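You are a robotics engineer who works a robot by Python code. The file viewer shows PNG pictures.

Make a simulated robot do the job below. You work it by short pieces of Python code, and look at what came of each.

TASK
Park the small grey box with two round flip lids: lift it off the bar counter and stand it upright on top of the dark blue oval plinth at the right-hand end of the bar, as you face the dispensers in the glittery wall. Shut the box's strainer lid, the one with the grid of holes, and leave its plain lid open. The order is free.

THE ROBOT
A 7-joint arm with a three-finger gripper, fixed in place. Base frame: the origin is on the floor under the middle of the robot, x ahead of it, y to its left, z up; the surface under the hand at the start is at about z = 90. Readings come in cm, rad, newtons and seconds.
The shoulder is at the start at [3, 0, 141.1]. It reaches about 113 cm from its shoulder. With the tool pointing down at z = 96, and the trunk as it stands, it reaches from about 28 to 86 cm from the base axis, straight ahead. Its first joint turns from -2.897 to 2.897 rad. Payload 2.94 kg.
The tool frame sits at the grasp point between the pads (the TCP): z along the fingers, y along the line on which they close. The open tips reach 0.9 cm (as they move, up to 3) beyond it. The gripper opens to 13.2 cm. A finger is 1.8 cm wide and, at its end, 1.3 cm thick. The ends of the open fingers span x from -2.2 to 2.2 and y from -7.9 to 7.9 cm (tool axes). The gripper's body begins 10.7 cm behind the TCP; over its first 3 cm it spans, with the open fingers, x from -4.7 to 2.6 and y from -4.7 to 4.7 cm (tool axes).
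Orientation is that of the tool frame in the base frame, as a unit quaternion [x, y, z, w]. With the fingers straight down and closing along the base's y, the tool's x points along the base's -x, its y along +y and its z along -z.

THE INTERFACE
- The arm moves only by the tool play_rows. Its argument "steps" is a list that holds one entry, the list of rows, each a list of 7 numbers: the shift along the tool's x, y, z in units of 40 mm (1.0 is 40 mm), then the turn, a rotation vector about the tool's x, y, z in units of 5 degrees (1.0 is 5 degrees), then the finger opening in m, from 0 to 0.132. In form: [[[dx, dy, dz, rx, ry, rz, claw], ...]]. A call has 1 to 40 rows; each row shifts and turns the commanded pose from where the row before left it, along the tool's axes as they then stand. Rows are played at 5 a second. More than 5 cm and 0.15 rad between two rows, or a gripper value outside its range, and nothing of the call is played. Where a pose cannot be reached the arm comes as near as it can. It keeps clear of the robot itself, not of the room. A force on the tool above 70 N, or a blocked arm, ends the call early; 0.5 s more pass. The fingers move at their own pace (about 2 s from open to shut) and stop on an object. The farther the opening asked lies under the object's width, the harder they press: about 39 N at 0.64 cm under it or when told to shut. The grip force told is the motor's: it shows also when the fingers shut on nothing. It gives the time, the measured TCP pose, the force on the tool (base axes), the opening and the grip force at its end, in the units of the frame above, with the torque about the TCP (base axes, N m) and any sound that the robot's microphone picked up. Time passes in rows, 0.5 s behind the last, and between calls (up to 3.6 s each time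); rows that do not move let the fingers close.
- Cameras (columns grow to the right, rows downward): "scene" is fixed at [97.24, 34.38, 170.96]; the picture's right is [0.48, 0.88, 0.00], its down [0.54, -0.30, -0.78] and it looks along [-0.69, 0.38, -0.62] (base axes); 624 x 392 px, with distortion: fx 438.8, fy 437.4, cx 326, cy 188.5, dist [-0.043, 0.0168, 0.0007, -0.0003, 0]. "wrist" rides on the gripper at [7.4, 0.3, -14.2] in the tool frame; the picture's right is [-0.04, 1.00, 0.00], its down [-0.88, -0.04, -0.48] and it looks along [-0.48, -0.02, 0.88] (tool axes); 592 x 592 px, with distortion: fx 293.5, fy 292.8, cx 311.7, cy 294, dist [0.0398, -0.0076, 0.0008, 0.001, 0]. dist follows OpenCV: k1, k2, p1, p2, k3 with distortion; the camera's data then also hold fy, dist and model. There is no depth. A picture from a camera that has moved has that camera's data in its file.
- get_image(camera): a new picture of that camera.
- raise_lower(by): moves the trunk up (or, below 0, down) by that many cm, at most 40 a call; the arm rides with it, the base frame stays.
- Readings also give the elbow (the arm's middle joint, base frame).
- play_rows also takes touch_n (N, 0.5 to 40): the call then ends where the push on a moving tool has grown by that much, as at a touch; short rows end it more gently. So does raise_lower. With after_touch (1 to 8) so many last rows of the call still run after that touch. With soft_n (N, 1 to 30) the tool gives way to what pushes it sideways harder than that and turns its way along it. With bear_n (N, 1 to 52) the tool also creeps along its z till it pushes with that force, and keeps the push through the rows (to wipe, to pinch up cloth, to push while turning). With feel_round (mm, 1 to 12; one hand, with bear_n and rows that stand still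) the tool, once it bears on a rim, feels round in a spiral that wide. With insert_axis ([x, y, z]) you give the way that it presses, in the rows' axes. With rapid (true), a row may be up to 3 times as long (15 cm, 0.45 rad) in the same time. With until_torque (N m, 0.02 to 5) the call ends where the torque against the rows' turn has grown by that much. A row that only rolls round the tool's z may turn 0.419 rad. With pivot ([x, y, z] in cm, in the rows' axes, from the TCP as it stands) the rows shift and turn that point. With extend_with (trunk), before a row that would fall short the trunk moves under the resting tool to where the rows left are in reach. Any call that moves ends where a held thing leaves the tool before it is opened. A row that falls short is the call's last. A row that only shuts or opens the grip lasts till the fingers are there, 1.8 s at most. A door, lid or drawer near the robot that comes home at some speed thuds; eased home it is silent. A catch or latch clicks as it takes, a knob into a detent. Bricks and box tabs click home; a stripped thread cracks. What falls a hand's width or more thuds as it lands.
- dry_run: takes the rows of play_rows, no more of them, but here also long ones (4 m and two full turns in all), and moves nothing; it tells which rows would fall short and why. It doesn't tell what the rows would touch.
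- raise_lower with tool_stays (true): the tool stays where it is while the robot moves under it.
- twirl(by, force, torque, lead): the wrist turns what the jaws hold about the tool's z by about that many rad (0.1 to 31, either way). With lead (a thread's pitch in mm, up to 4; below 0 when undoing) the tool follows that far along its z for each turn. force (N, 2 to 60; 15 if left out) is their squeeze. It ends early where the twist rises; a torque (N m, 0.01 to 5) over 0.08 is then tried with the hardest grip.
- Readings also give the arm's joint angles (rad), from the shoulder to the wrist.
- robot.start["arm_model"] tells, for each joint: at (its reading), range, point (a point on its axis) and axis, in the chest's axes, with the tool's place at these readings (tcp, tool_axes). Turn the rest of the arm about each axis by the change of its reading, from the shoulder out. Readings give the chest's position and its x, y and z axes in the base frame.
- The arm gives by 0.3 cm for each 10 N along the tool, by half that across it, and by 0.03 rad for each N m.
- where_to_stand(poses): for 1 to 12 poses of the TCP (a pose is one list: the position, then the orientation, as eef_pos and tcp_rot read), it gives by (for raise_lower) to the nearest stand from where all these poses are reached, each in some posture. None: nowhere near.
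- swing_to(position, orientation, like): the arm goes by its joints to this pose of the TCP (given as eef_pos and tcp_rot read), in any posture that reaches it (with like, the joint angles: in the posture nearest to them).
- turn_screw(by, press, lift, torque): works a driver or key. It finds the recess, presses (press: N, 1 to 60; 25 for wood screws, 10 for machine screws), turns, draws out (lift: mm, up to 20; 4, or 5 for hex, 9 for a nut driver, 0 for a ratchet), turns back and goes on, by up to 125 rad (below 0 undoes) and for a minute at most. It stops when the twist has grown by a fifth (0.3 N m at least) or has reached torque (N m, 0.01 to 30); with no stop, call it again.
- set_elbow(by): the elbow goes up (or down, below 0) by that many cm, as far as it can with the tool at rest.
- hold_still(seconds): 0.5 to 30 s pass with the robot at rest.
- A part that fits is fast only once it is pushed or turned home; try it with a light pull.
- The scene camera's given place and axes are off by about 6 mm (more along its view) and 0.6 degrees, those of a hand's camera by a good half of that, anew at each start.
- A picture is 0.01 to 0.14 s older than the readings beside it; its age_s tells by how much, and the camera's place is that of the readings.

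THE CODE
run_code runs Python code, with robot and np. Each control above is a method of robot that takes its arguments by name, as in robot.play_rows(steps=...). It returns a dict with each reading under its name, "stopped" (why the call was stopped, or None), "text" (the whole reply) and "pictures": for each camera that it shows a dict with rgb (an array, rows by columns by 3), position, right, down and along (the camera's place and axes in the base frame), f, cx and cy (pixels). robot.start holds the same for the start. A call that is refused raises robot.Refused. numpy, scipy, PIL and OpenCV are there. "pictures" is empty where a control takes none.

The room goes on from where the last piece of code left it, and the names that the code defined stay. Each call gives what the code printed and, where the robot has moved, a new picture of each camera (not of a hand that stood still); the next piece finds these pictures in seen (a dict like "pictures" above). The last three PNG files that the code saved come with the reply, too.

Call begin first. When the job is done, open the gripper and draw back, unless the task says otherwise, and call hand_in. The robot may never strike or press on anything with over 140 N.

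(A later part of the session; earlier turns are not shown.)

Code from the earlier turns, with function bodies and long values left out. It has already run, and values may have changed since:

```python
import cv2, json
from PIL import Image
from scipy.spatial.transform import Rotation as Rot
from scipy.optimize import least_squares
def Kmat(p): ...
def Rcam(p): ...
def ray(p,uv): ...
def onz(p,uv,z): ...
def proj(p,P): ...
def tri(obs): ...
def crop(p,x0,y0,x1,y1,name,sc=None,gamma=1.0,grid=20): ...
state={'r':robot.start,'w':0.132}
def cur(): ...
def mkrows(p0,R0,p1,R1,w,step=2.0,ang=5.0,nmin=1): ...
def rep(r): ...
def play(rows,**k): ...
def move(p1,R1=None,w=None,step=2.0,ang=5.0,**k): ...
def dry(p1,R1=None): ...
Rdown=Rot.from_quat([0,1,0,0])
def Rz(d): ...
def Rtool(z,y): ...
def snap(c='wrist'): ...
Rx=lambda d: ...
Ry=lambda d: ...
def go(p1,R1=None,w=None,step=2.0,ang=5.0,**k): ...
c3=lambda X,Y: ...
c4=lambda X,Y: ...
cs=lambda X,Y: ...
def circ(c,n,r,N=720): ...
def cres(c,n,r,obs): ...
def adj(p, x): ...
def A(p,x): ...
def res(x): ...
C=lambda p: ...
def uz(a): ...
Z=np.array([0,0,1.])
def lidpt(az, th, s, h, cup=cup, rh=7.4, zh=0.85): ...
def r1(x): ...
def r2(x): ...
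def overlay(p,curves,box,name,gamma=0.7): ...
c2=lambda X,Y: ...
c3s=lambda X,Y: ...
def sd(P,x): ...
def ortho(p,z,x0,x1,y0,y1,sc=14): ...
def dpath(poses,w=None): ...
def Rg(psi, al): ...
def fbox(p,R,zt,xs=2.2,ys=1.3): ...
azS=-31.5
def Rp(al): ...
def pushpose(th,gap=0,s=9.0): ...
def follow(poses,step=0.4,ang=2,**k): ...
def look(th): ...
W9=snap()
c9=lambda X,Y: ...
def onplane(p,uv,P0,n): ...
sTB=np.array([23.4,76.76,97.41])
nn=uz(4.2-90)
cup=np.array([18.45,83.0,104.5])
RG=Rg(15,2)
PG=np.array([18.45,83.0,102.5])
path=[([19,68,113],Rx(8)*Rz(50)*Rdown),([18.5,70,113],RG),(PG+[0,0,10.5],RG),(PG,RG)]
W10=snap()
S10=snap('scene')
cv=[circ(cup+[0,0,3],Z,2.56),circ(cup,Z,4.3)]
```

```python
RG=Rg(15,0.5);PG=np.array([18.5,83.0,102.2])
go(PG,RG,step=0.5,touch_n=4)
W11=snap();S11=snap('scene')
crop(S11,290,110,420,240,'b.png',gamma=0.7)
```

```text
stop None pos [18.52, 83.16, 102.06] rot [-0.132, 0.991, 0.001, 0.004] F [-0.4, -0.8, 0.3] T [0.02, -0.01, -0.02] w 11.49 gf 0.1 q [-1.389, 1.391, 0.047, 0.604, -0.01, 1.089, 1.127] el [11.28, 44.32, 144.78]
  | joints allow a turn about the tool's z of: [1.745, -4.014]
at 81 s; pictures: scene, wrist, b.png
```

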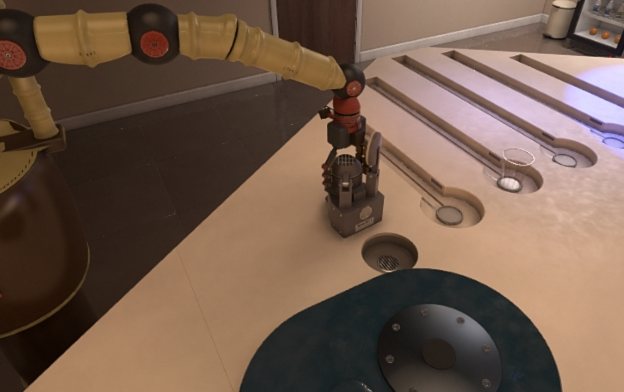

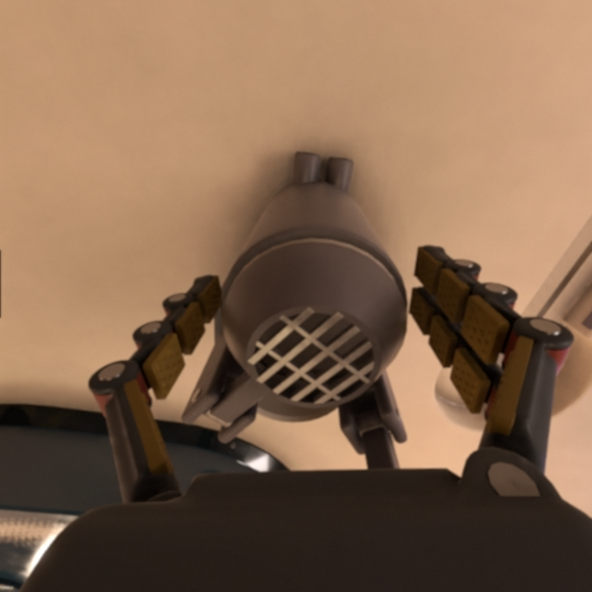

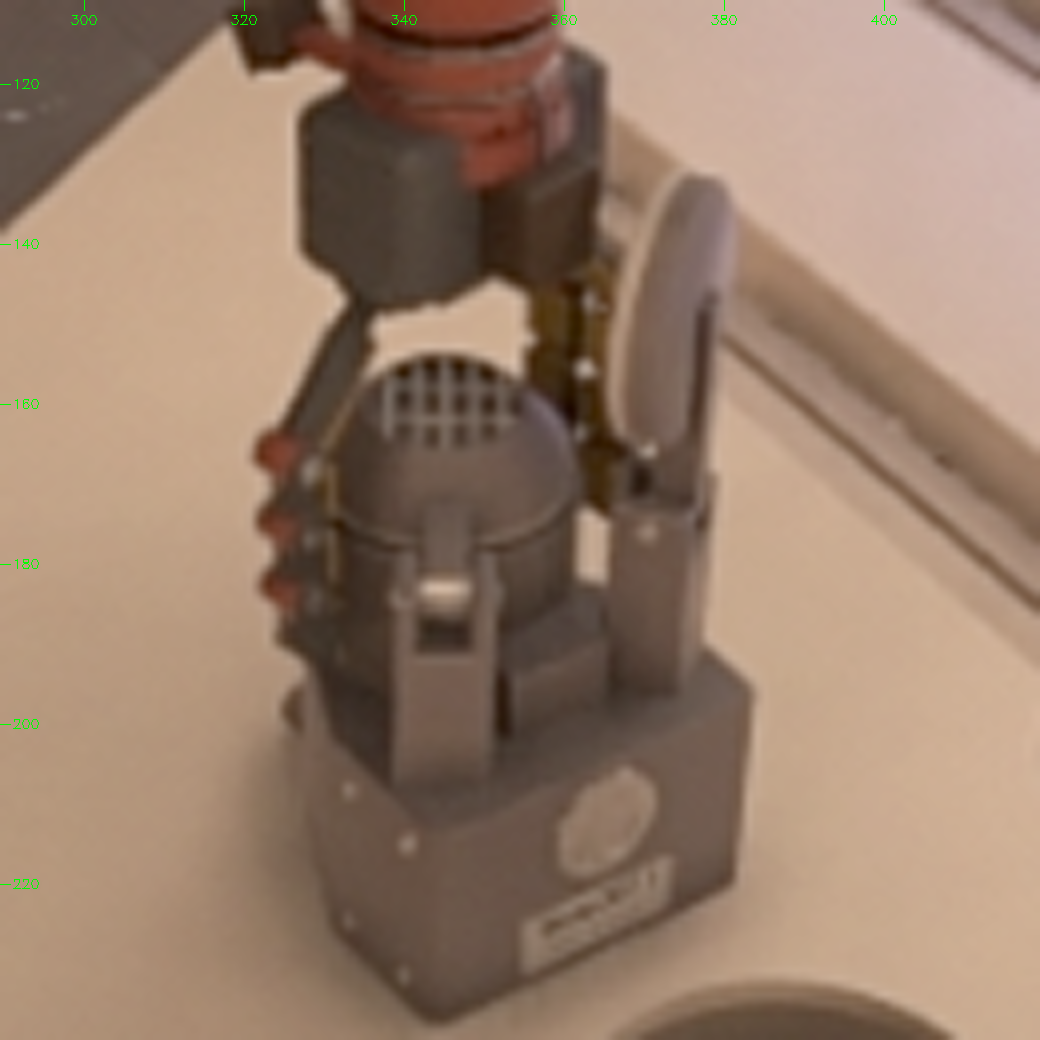

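```python
play([[0,0,0,0,0,0,0.095]]*2)
play([[0,0,0,0,0,0,w] for w in (0.088,0.083,0.078,0.074,0.074,0.074)])
state['w']=0.074
W12=snap();S12=snap('scene')
cv=[circ(cup+[0,0,3],Z,2.56),circ(cup,Z,4.3)]
overlay(W12,cv,(130,130,500,500),'a.png');crop(S12,290,110,420,240,'b.png',gamma=0.7)
```

```text
stop None pos [18.47, 83.13, 102.01] rot [-0.132, 0.991, 0.0, 0.003] F [0.3, 0.2, 0.2] T [0.04, -0.04, -0.01] w 9.48 gf 0.1 q [-1.389, 1.393, 0.045, 0.602, -0.009, 1.093, 1.127] el [11.14, 44.17, 144.58]
  | mean force: [-0.06, 0.09, 0.02]
  | joints allow a turn about the tool's z of: [1.745, -4.014]
stop None pos [18.54, 82.95, 102.21] rot [-0.134, 0.991, -0.001, 0.004] F [1.2, -1.6, 1.8] T [-0.05, -0.04, -0.01] w 8.98 gf 37.0 q [-1.389, 1.393, 0.044, 0.6, -0.01, 1.096, 1.127] el [11.14, 44.17, 144.58]
  | mean force: [0.13, -0.92, 0.98]
  | joints allow a turn about the tool's z of: [1.745, -4.014]
at 84 s; pictures: scene, wrist, a.png, b.png
```

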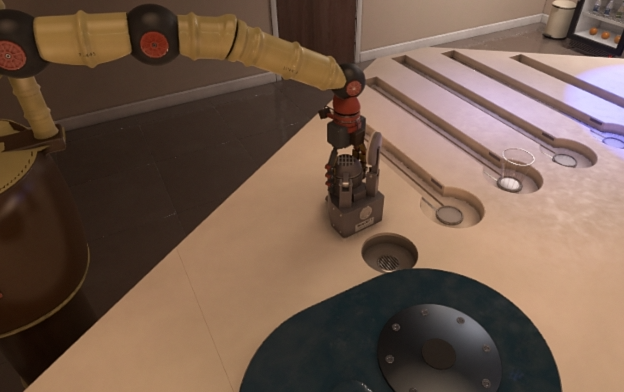

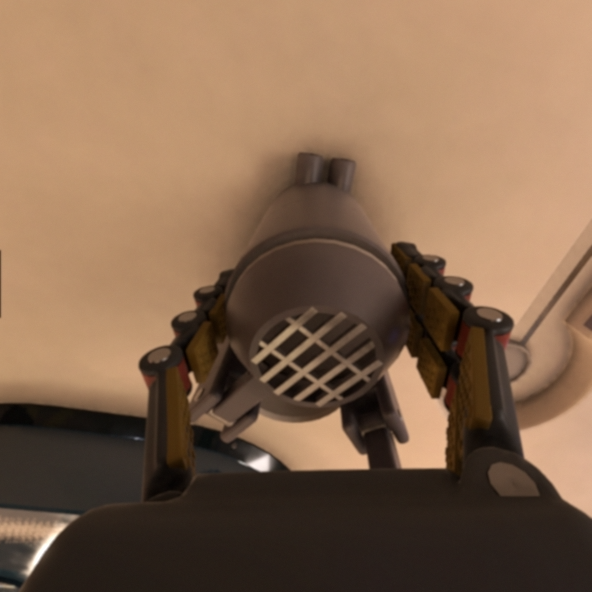

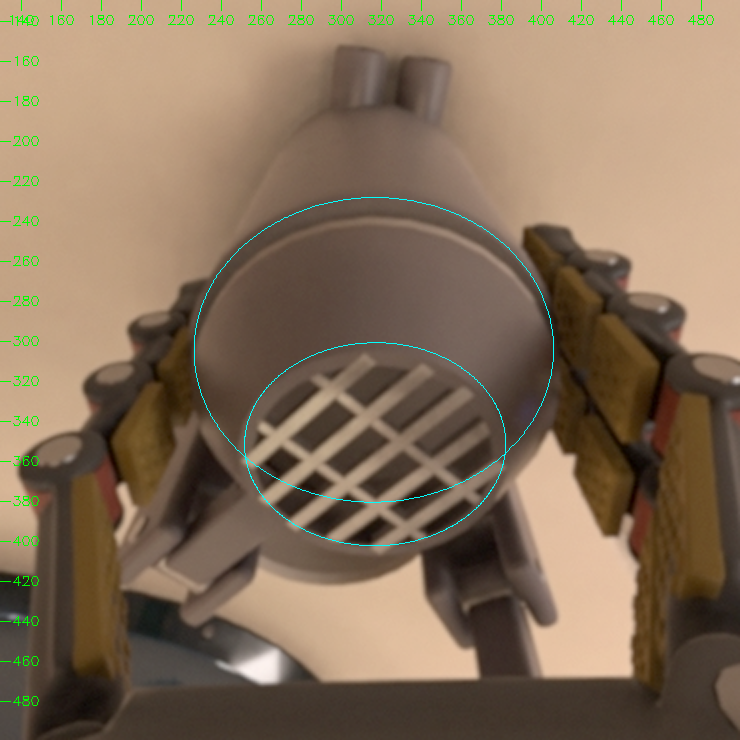

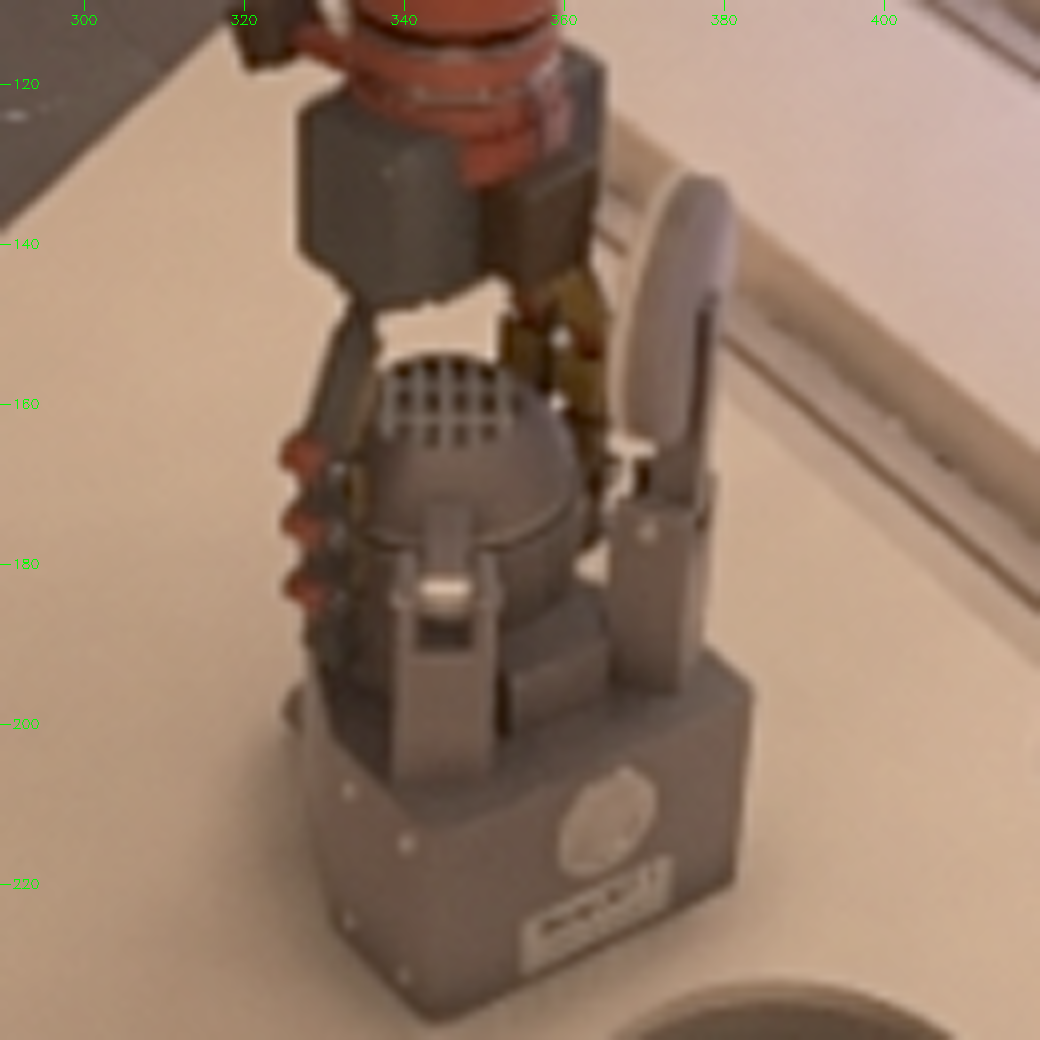

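```python
pg,Rgr=cur()
go(pg+[0,0,2.5],step=0.3)
rep(robot.hold_still(seconds=1.5))
W13=snap();S13=snap('scene')
Image.fromarray(np.hstack([W12['rgb'][130:480,130:500],W13['rgb'][130:480,130:500]])).resize((1480,700),Image.LANCZOS).save('a.png');crop(S13,290,110,420,240,'b.png',gamma=0.7)
```

```text
stop None pos [18.46, 82.94, 104.68] rot [-0.133, 0.991, -0.001, 0.005] F [0.3, 0.4, -8.7] T [-0.01, 0.31, -0.02] w 8.98 gf 37.5 q [-1.389, 1.326, 0.059, 0.653, -0.01, 1.094, 1.129] el [10.95, 43.75, 147.15]
  | joints allow a turn about the tool's z of: [1.745, -4.014]
stop None pos [18.51, 82.91, 104.7] rot [-0.133, 0.991, -0.001, 0.004] F [-0.1, -0.1, -8.6] T [-0.03, 0.32, 0.0] w 8.98 gf 36.9 q [-1.389, 1.326, 0.059, 0.653, -0.01, 1.094, 1.129] el [10.95, 43.75, 147.15]
  | mean force: [-0.12, -0.19, -8.86]
at 88 s; pictures: scene, wrist, a.png, b.png
```

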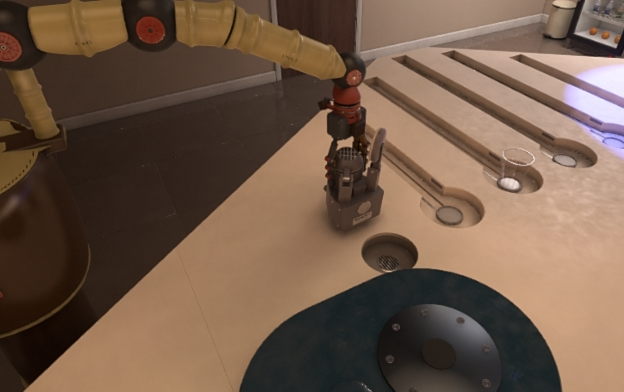

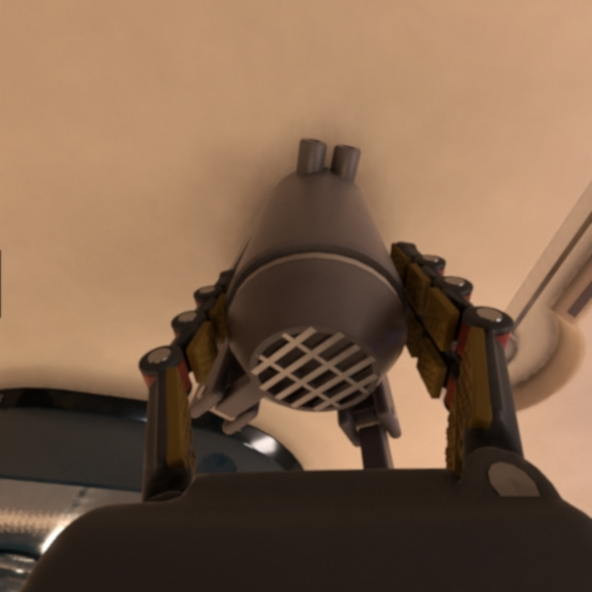

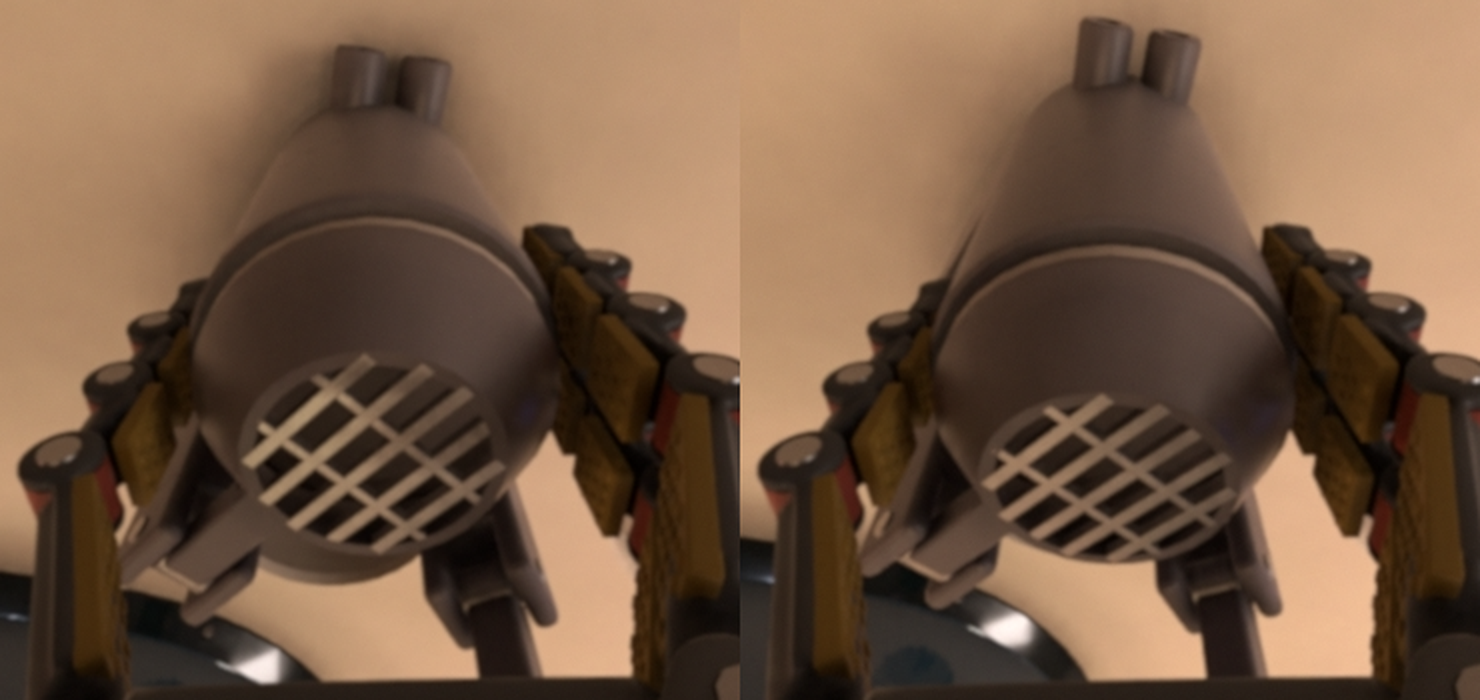

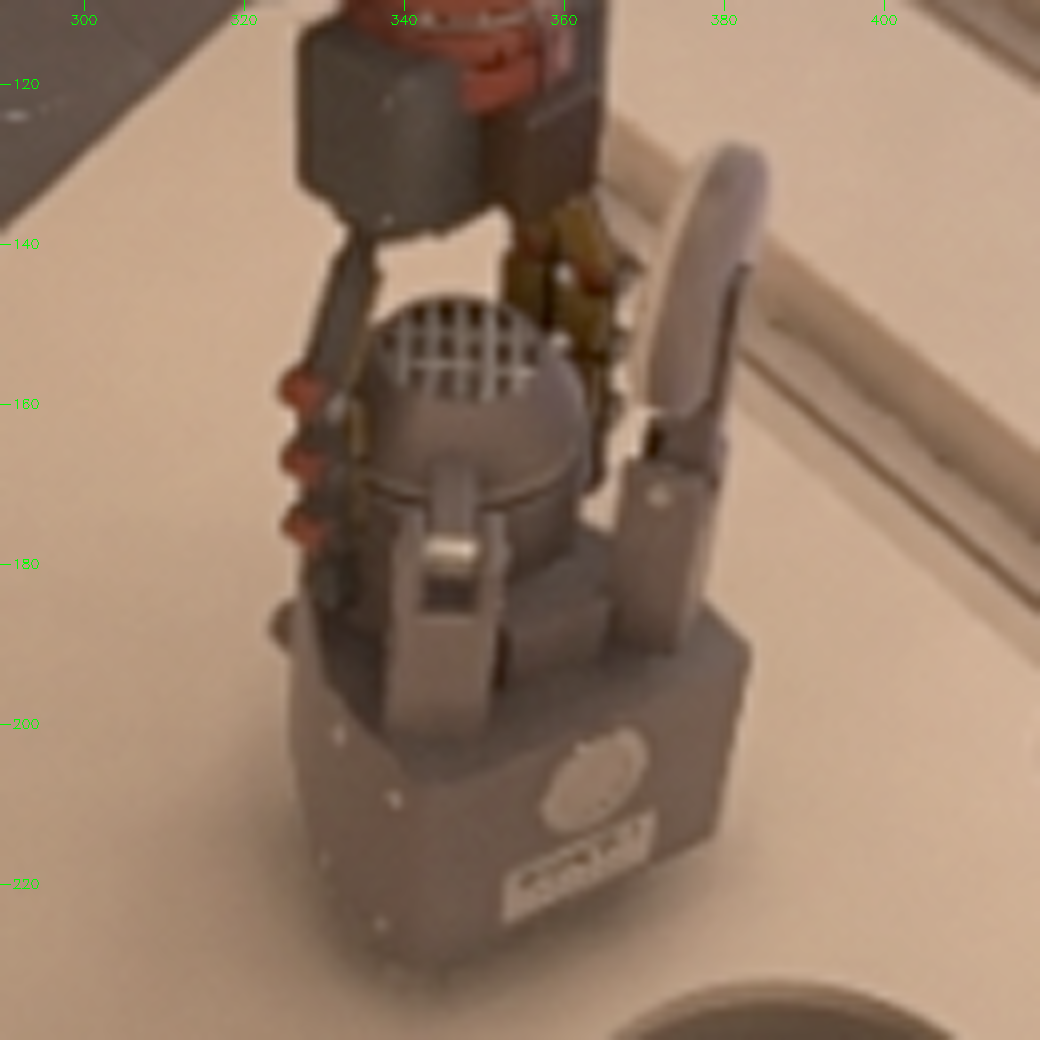

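```python
rep(robot.hold_still(seconds=4))
W14=snap();S14=snap('scene')
def flow(Wa,Wb,pts,win=21):
    a=cv2.cvtColor(Wa['rgb'],cv2.COLOR_RGB2GRAY).astype(np.float32);b=cv2.cvtColor(Wb['rgb'],cv2.COLOR_RGB2GRAY).astype(np.float32)
    b=np.clip(b*a[200:400,250:380].mean()/b[200:400,250:380].mean(),0,255)
    p=np.array(pts,np.float32).reshape(-1,1,2)
    q,st,e=cv2.calcOpticalFlowPyrLK(a.astype(np.uint8),b.astype(np.uint8),p,None,winSize=(win,win),maxLevel=2)
    return (q-p)[:,0]
print(flow(W13,W14,[(312,145),(347,150),(314,368),(314,256)]))
Image.fromarray(np.hstack([W13['rgb'][130:480,130:500],W14['rgb'][130:480,130:500]])).resize((1480,700),Image.LANCZOS).save('a.png');crop(S14,290,110,420,240,'b.png',gamma=0.7)
```

```text
stop None pos [18.51, 82.91, 104.7] rot [-0.133, 0.991, -0.001, 0.004] F [-0.4, -0.3, -8.7] T [-0.04, 0.29, 0.0] w 8.98 gf 37.1 q [-1.389, 1.326, 0.059, 0.653, -0.01, 1.094, 1.129] el [10.95, 43.75, 147.15]
  | mean force: [-0.04, -0.11, -8.6]
[[-0.02 -0.08]
 [ 0.15 -0.1 ]
 [ 0.04  0.  ]
 [ 0.25  0.06]]
at 92 s; pictures: scene, wrist, a.png, b.png
```

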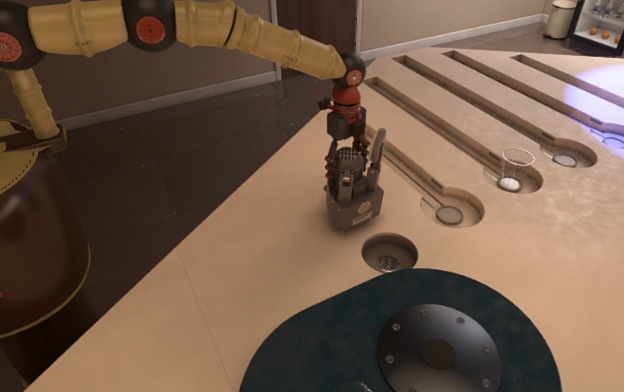

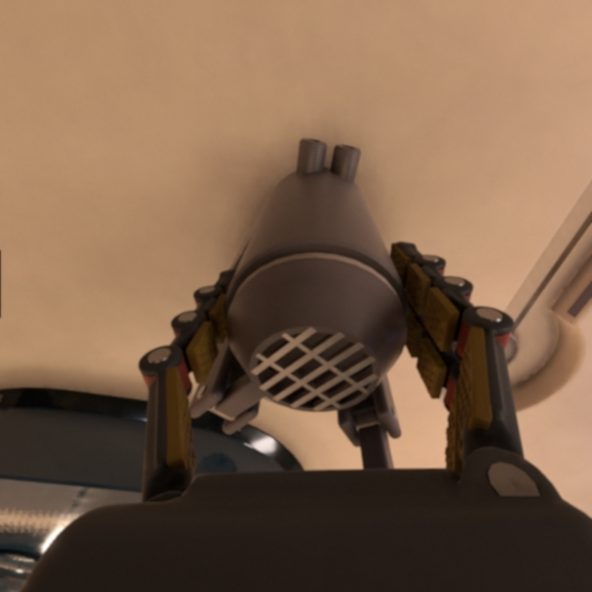

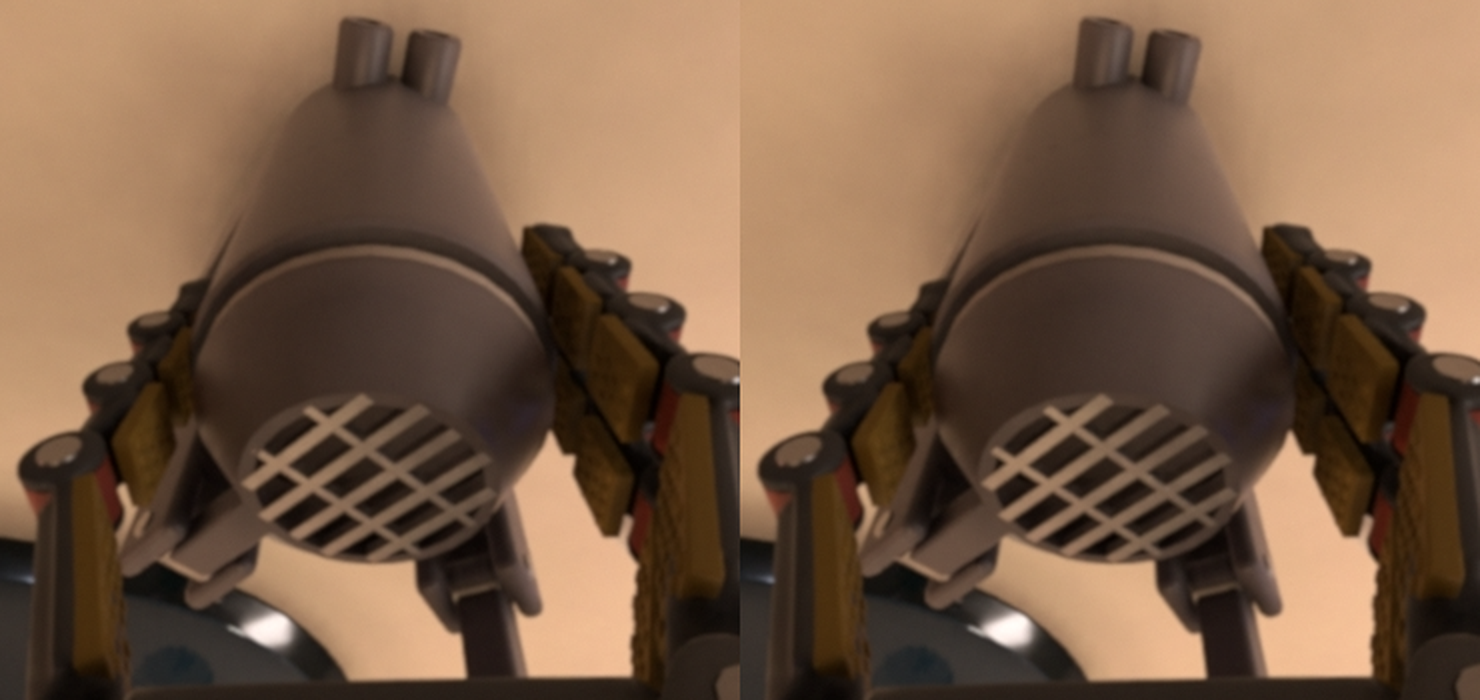

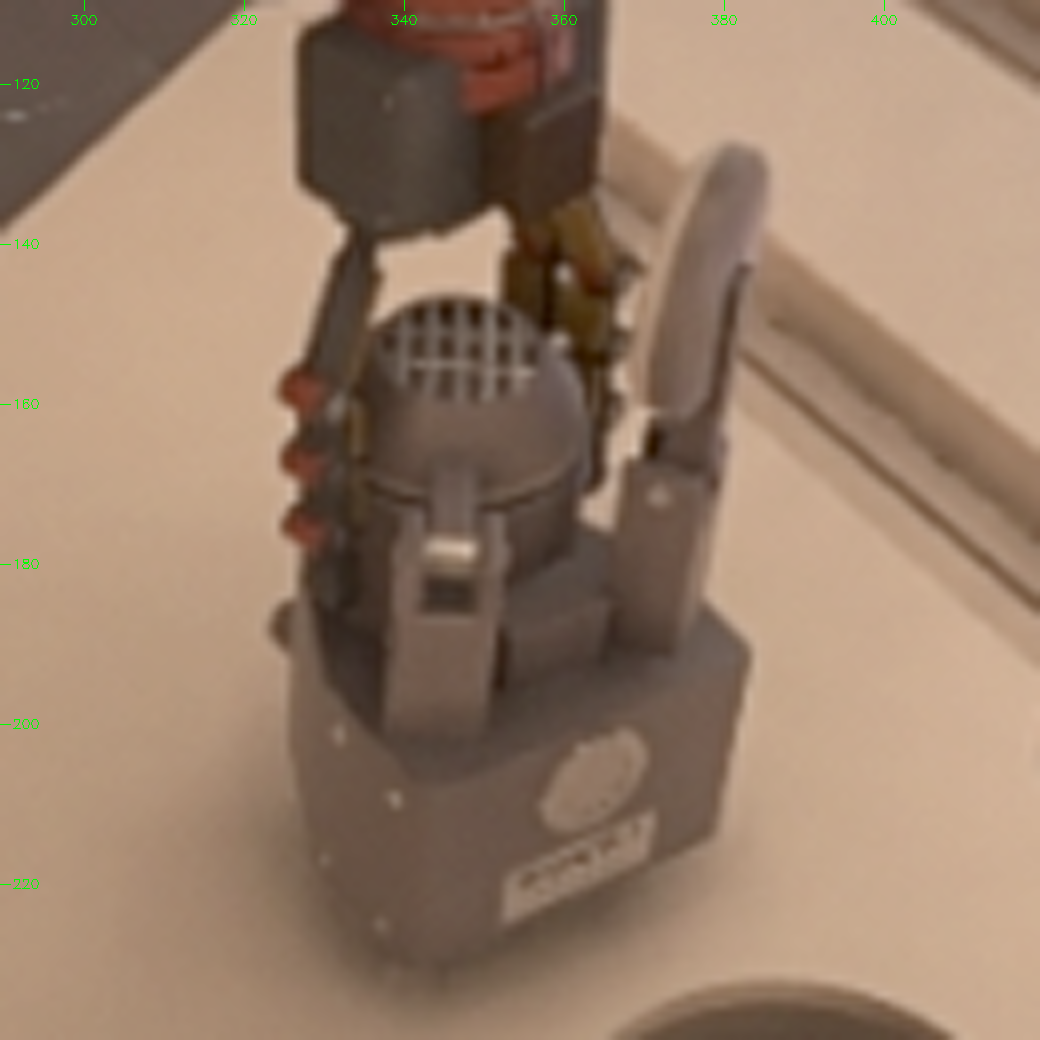

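```python
crop(W12,270,135,390,255,'a.png',gamma=0.7,grid=10);crop(W14,270,125,390,245,'b.png',gamma=0.7,grid=10)
o=np.hstack([crop(W,240,295,390,420,'c.png',sc=6,gamma=0.7,grid=10) for W in (W12,W14)]);Image.fromarray(o).save('c.png')
```

```text
at 92 s; pictures: a.png, b.png, c.png
```

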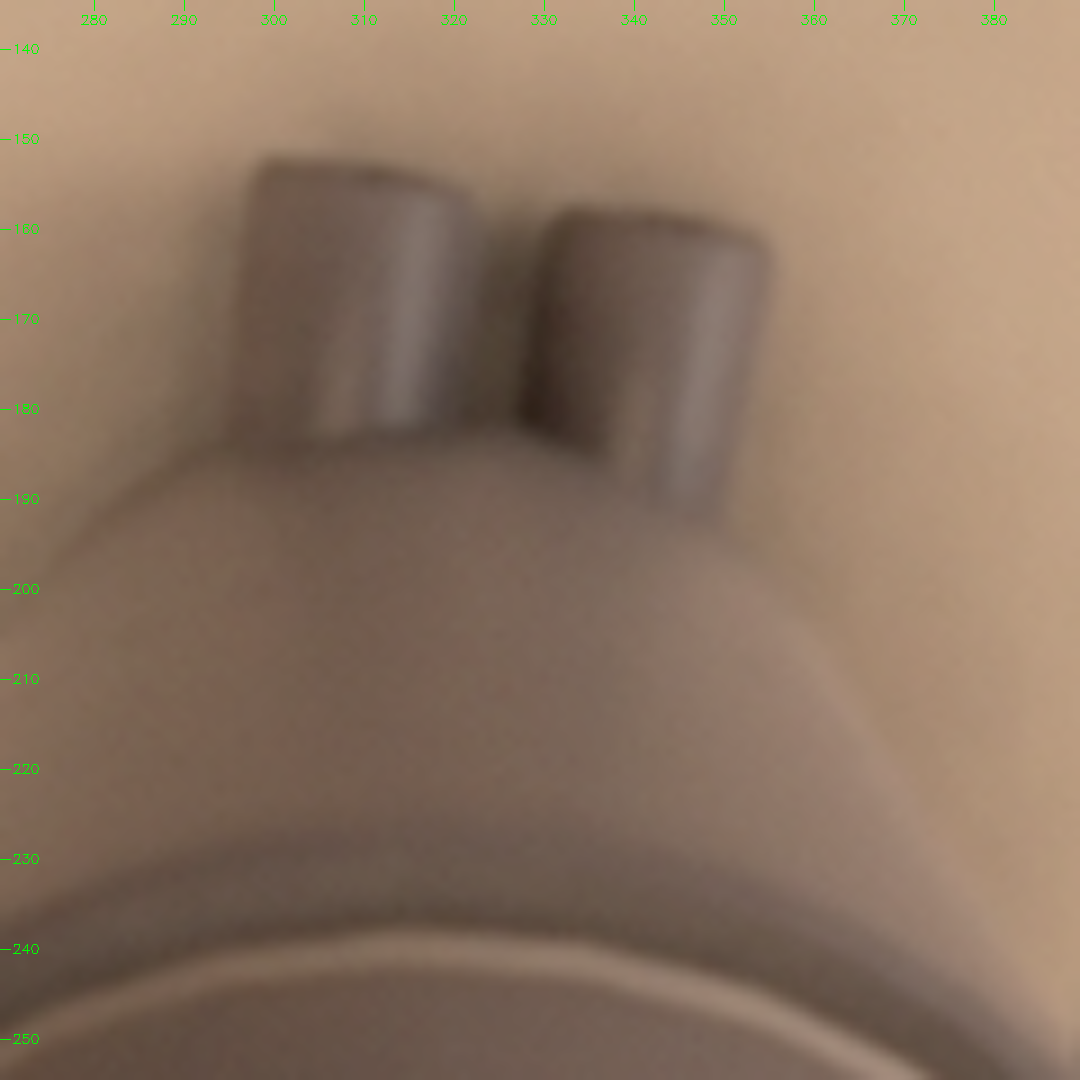

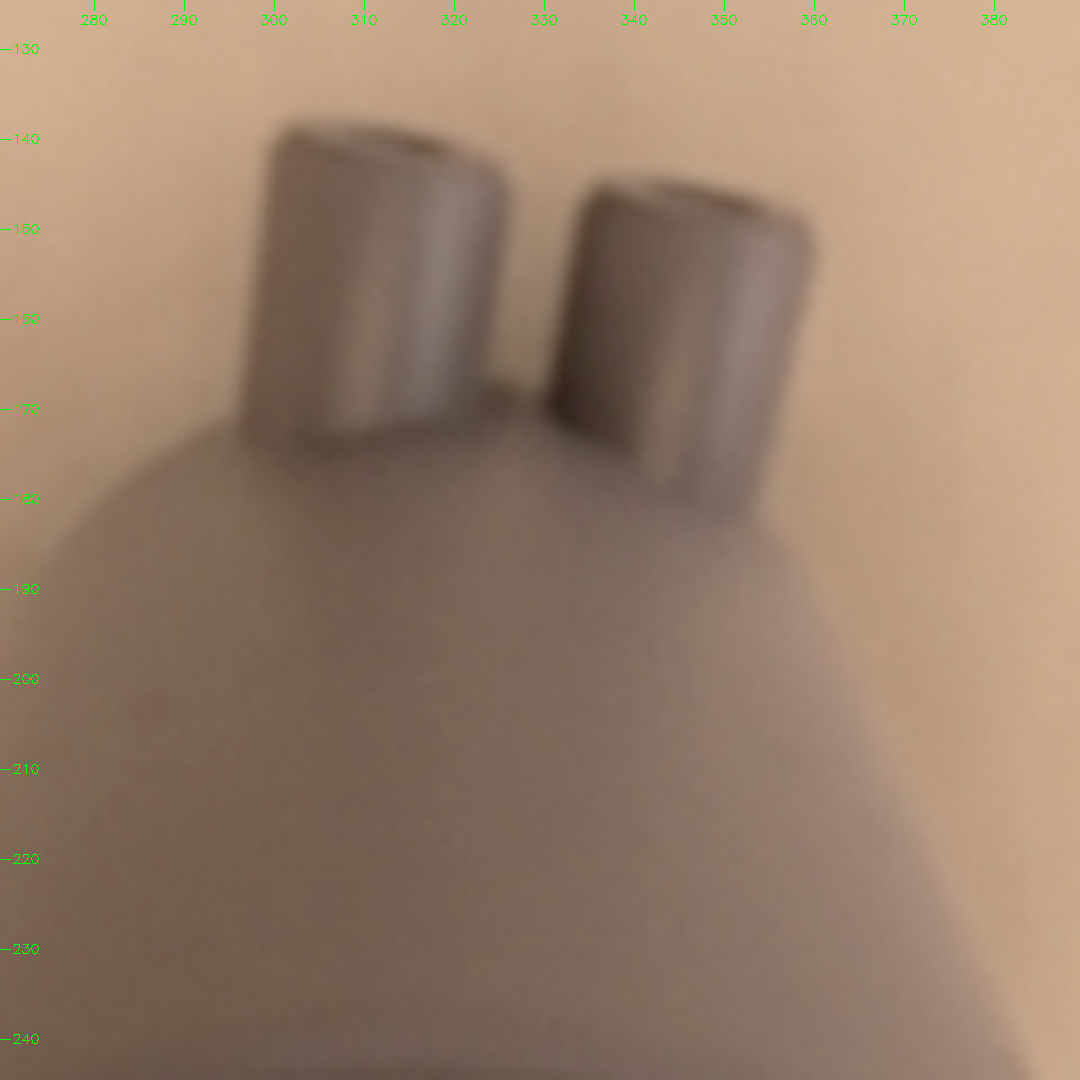

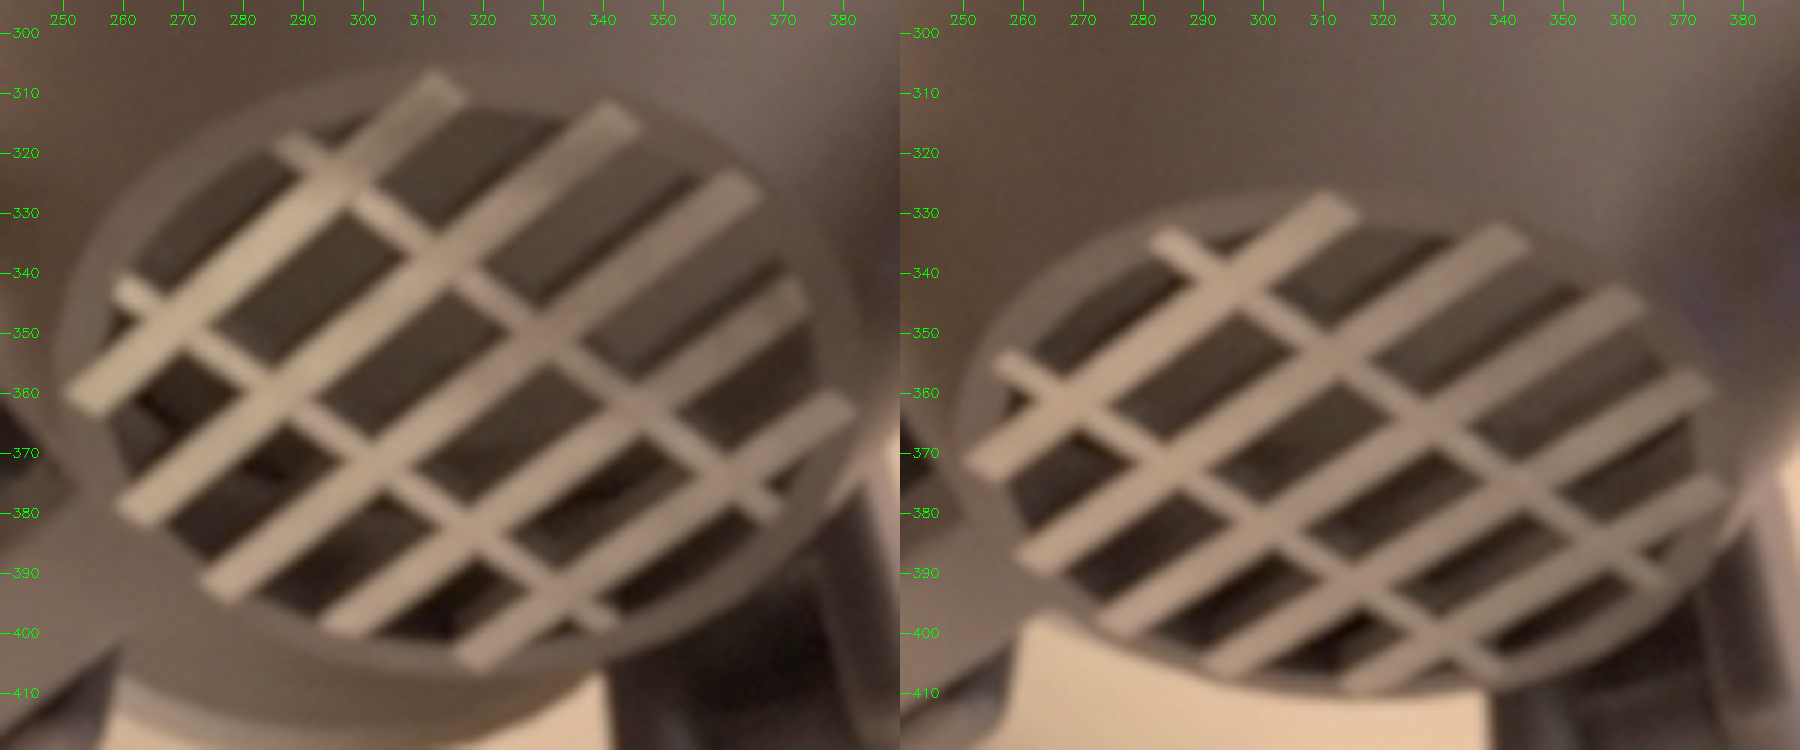

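```python
g6=lambda X,Y:(240+(X%900)/6-.5,295+Y/6-.5)
a9=lambda X,Y:(270+X/9-.5,135+Y/9-.5);b9=lambda X,Y:(270+X/9-.5,125+Y/9-.5)
s8=lambda X,Y:(290+X/8-.5,110+Y/8-.5)
wa=[g6(*x) for x in[(333,180),(437,260),(536,337),(630,405),(722,475),(178,320),(280,395),(378,468),(470,533),(556,598)]]+[a9(367,172),a9(665,222)]
wb=[g6(*x) for x in[(1230,283),(1332,352),(1428,418),(1515,478),(1600,537),(1072,400),(1173,465),(1270,525),(1360,585),(1445,638)]]+[b9(393,143),b9(700,200)]
MW=np.array([onz(C(W12),uv,107.6) for uv in wa[:10]]+[onz(C(W12),uv,92.6) for uv in wa[10:]])
print(tri([(C(W12),wa[10]),(C(W9),c9(757,120))]))
sa=[s8(*x) for x in[(349,789),(407,842),(349,920),(404,975),(647,529),(703,178),(607,816),(445,594)]]
sb=[s8(*x) for x in[(339,734),(394,798),(325,860),(381,924),(658,493),(740,145),(594,780),(452,549)]]
MS=np.array([onz(C(S12),uv,z) for uv,z in zip(sa,[97.41,97.43,91.7,91.7,105.28,117,96.3,106])]);print(MS)
B0=np.array([18.5,83.0,90.3])  # cup axis at the base, as it stood
def fitpose(W,wb,S=None,sb=None,x0=None):
    def r(x):
        T=lambda M:Rot.from_rotvec(x[3:]).apply(M-B0)+x[:3]
        o=[(proj(C(W),T(MW))-wb).ravel()]
        if S is not None:o.append((proj(C(S),T(MS))-sb).ravel())
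        return np.concatenate(o)
    f=least_squares(r,np.r_[B0,0,0,0] if x0 is None else x0);print(f.x[:3],np.degrees(f.x[3:]),'rms',f.fun.std());return f.x
xw=fitpose(W14,wb);xb=fitpose(W14,wb,S14,sb)
p,R=cur();Rhb=R.inv()*Rot.from_rotvec(xb[3:]);phb=R.inv().apply(xb[:3]-p);print(phb)
```

```text
(array([12.43, 81.28, 91.33]), [array([0. , 0.7]), array([ 0.4, -0.2])])
[[ 23.36  76.73  97.41]
 [ 26.51  77.02  97.43]
 [ 23.38  76.7   91.7 ]
 [ 26.55  76.94  91.7 ]
 [ 25.09  86.57 105.28]
 [ 24.11  88.52 117.  ]
 [ 27.57  83.91  96.3 ]
 [ 25.57  78.84 106.  ]]
[17.6  82.87 92.76] [-0.57  5.91 -0.69] rms 0.3503024747091628
[17.62 82.81 92.83] [-0.74  5.63 -1.03] rms 0.4159073219640101
[ 0.98  0.18 11.87]
at 92 s; pictures: none, as the robot has not moved
```

```python
t=np.radians(np.linspace(120,240,13))
poly=np.vstack([np.c_[4.4*np.cos(t),4.4*np.sin(t)],[[3.6,-6.6],[9,-6.6],[9,6.6],[3.6,6.6]]])
poly=np.vstack([poly[i]+(poly[(i+1)%len(poly)]-poly[i])*k for i in range(len(poly)) for k in np.linspace(0,1,8,endpoint=False)])
def margin(x,y,yaw):
    P=Rz(yaw).apply(np.c_[poly,np.zeros(len(poly))])[:,:2]+[x,y]
    d=P-[70.1,63.17];d[:,1]-=np.clip(d[:,1],-7.7,7.7)
    return min((20.3-np.linalg.norm(d,axis=1)).min(),(np.linalg.norm(P-[70.3,53.3],axis=1)-4).min(),(np.linalg.norm(P-[70.3,71],axis=1)-10.8).min())
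for yaw in range(-90,91,15):
    b=max((margin(x,y,yaw),x,y) for x in np.arange(52,64,.5) for y in np.arange(42,64,.5));print(yaw,np.round(b,1))
def smooth(p1,R1=None,vmax=0.8,amax=1.5,**k):
    p0,R0=cur();p1=np.array(p1,float);R1=R0 if R1 is None else R1
    rv=(R0.inv()*R1).as_rotvec()
    n=int(min(40,max(5,np.ceil(1.57*np.linalg.norm(p1-p0)/vmax),np.ceil(1.57*np.degrees(np.linalg.norm(rv))/amax))))
    f=(1-np.cos(np.linspace(0,np.pi,n+1)))/2;rows=[]
    for i in range(n):
        rows+=mkrows(p0+(p1-p0)*f[i],R0*Rot.from_rotvec(rv*f[i]),p0+(p1-p0)*f[i+1],R0*Rot.from_rotvec(rv*f[i+1]),state['w'],4,8)
    t=robot.dry_run(steps=[rows])['text']
    if 'every row is in reach' not in t: print('NOT GOING',t);return
    return play(rows,**k)
smooth([22,76,107]);smooth([31,65,107],Rz(-10)*R)
W15=snap();print(flow(W14,W15,[(312,145),(347,150),(314,368),(314,256)]))
```

```text
-90 [ 1.2 58.5 59.5]
-75 [ 1.2 56.5 61.5]
-60 [ 1.3 55.5 61. ]
-45 [ 1.3 55.5 59. ]
-30 [ 1.4 56.  57.5]
-15 [ 1.3 55.5 55.5]
0 [ 1.4 56.  52.5]
15 [ 1.3 56.  51.5]
30 [ 1.  57.5 47.5]
45 [ 1.3 55.5 55.5]
60 [ 1.7 56.  54. ]
75 [ 1.8 57.  52. ]
90 [ 1.6 58.  51. ]
stop None pos [22.08, 76.05, 106.95] rot [-0.133, 0.991, 0.0, 0.004] F [-0.4, -0.1, -8.3] T [-0.02, 0.25, 0.03] w 8.98 gf 37.1 q [-1.33, 1.042, 0.208, 0.972, -0.01, 0.909, 1.072] el [12.59, 40.72, 156.51]
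  | joints allow a turn about the tool's z of: [1.92, -4.014]
stop None pos [31.05, 64.98, 107.09] rot [-0.046, 0.999, -0.001, 0.003] F [0.8, 0.4, -8.7] T [0.0, 0.3, 0.03] w 8.98 gf 36.8 q [-1.168, 0.824, 0.337, 1.239, -0.01, 0.731, 1.084] el [18.04, 35.29, 162.04]
  | joints allow a turn about the tool's z of: [1.92, -4.014]
[[  0.28  -0.4 ]
 [  1.57   0.1 ]
 [-43.6   36.51]
 [  0.45   0.24]]
at 102 s; pictures: scene, wrist
```

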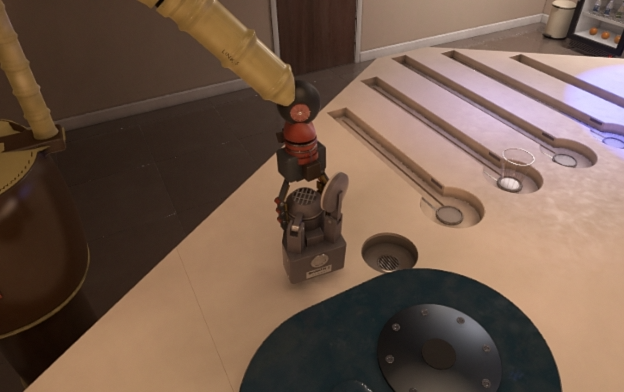

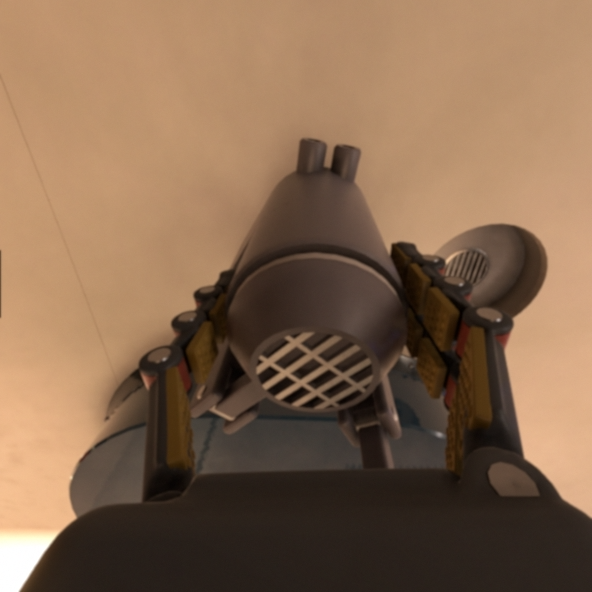

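```python
smooth([32,63,118])
Rc=Rz(-33.2)*R
smooth([45,60,118],Rz(-22)*R)
smooth([56.7,57.1,117],Rc)
W16=snap();S16=snap('scene');print(flow(W14,W16,[(312,145),(347,150),(314,256)]))
p,Rn=cur();Bp=p+Rn.apply(phb);Rb=Rn*Rhb;print(Bp,Rb.as_euler('zyx',degrees=True))
def foot(Bp,Rb): return Rb.apply(Rz(4.2).apply(np.c_[poly,np.zeros(len(poly))]))+Bp
fp=foot(Bp,Rb);fq=fp.copy();fq[:,2]=100.3
overlay(S16,[fp,fq],(190,180,420,392),'a.png')
```

```text
stop None pos [31.76, 62.97, 117.81] rot [-0.046, 0.999, -0.001, 0.003] F [0.8, -0.3, -8.1] T [0.03, 0.31, 0.03] w 8.98 gf 37.0 q [-1.145, 0.646, 0.311, 1.33, -0.01, 0.845, 1.059] el [16.93, 30.89, 169.42]
  | joints allow a turn about the tool's z of: [1.92, -4.014]
stop None pos [45.11, 59.94, 117.99] rot [0.059, 0.998, 0.001, 0.005] F [-0.3, 0.4, -8.2] T [0.07, 0.27, 0.01] w 8.98 gf 36.8 q [-0.962, 0.744, 0.265, 1.197, -0.007, 0.923, 1.084] el [23.93, 29.6, 166.63]
  | joints allow a turn about the tool's z of: [1.92, -4.014]
stop None pos [56.7, 57.27, 117.12] rot [0.155, 0.988, -0.003, 0.002] F [0.3, -0.4, -9.8] T [0.14, 0.25, 0.02] w 8.98 gf 36.7 q [-0.82, 0.913, 0.192, 0.991, -0.009, 1.038, 1.134] el [30.01, 28.97, 162.07]
  | joints allow a turn about the tool's z of: [1.745, -4.014]
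[[-59.13 -27.93]
 [295.99 -83.6 ]
 [ -6.81   0.86]]
[ 55.86  57.66 105.25] [-34.27   5.28   2.44]
at 117 s; pictures: scene, wrist, a.png
```

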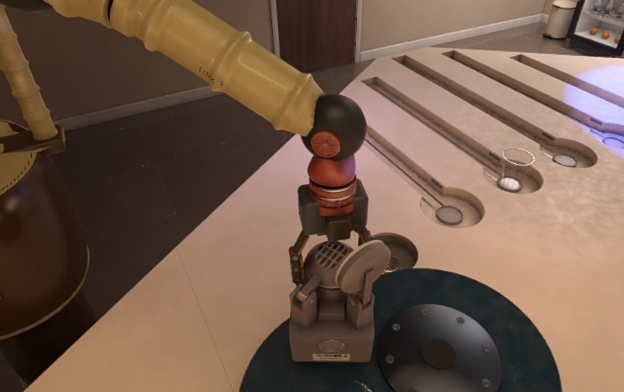

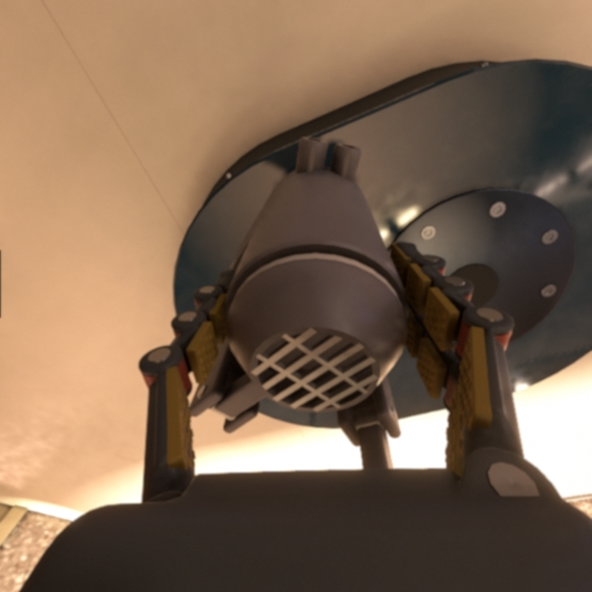

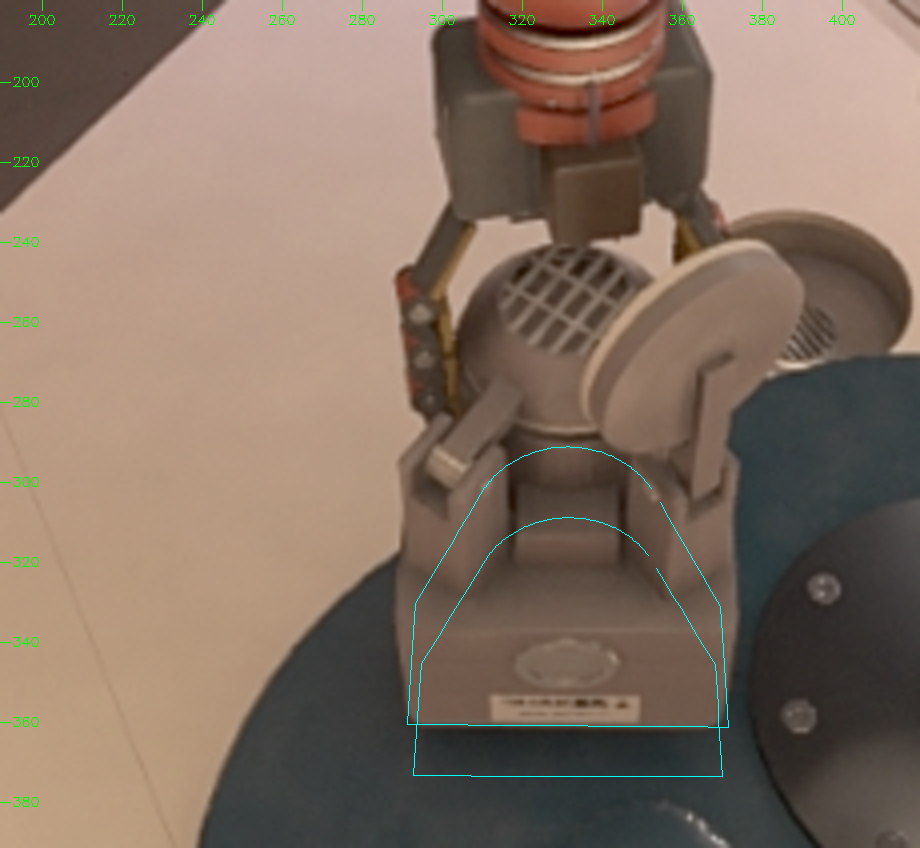

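```python
Rt=Rz(-34.2)*Rhb.inv()
Bt=np.array([56.0,57.4,100.3])
smooth(Bt+[0,0,1.6]-Rt.apply(phb),Rt,vmax=0.4,amax=0.6)
rep(robot.hold_still(seconds=1))
W17=snap();S17=snap('scene')
p,Rn=cur();Bp=p+Rn.apply(phb);Rb=Rn*Rhb;print(Bp,Rb.as_euler('zyx',degrees=True))
fp=foot(Bp,Rb);fq=fp.copy();fq[:,2]=100.3
overlay(S17,[fp,fq],(190,180,420,392),'a.png')
Image.fromarray(np.hstack([W14['rgb'][130:480,130:500],W17['rgb'][130:480,130:500]])).resize((1480,700),Image.LANCZOS).save('b.png')
```

```text
stop None pos [55.92, 57.51, 113.9] rot [0.155, 0.987, -0.018, 0.049] F [-0.1, -0.8, -8.7] T [0.17, 0.25, 0.03] w 8.96 gf 36.0 q [-0.862, 0.911, 0.232, 1.025, -0.127, 0.948, 1.25] el [28.57, 30.02, 161.17]
  | joints allow a turn about the tool's z of: [1.745, -4.189]
stop None pos [55.67, 57.62, 113.95] rot [0.157, 0.986, -0.017, 0.052] F [-0.1, -0.5, -6.2] T [0.18, 0.02, -0.03] w 8.89 gf 33.7 q [-0.866, 0.908, 0.234, 1.028, -0.134, 0.942, 1.257] el [28.47, 30.16, 161.48]
  | mean force: [0.22, -0.33, -7.46]
[ 55.95  57.5  102.05] [-34.41  -0.14  -0.03]
at 122 s; pictures: scene, wrist, a.png, b.png
```

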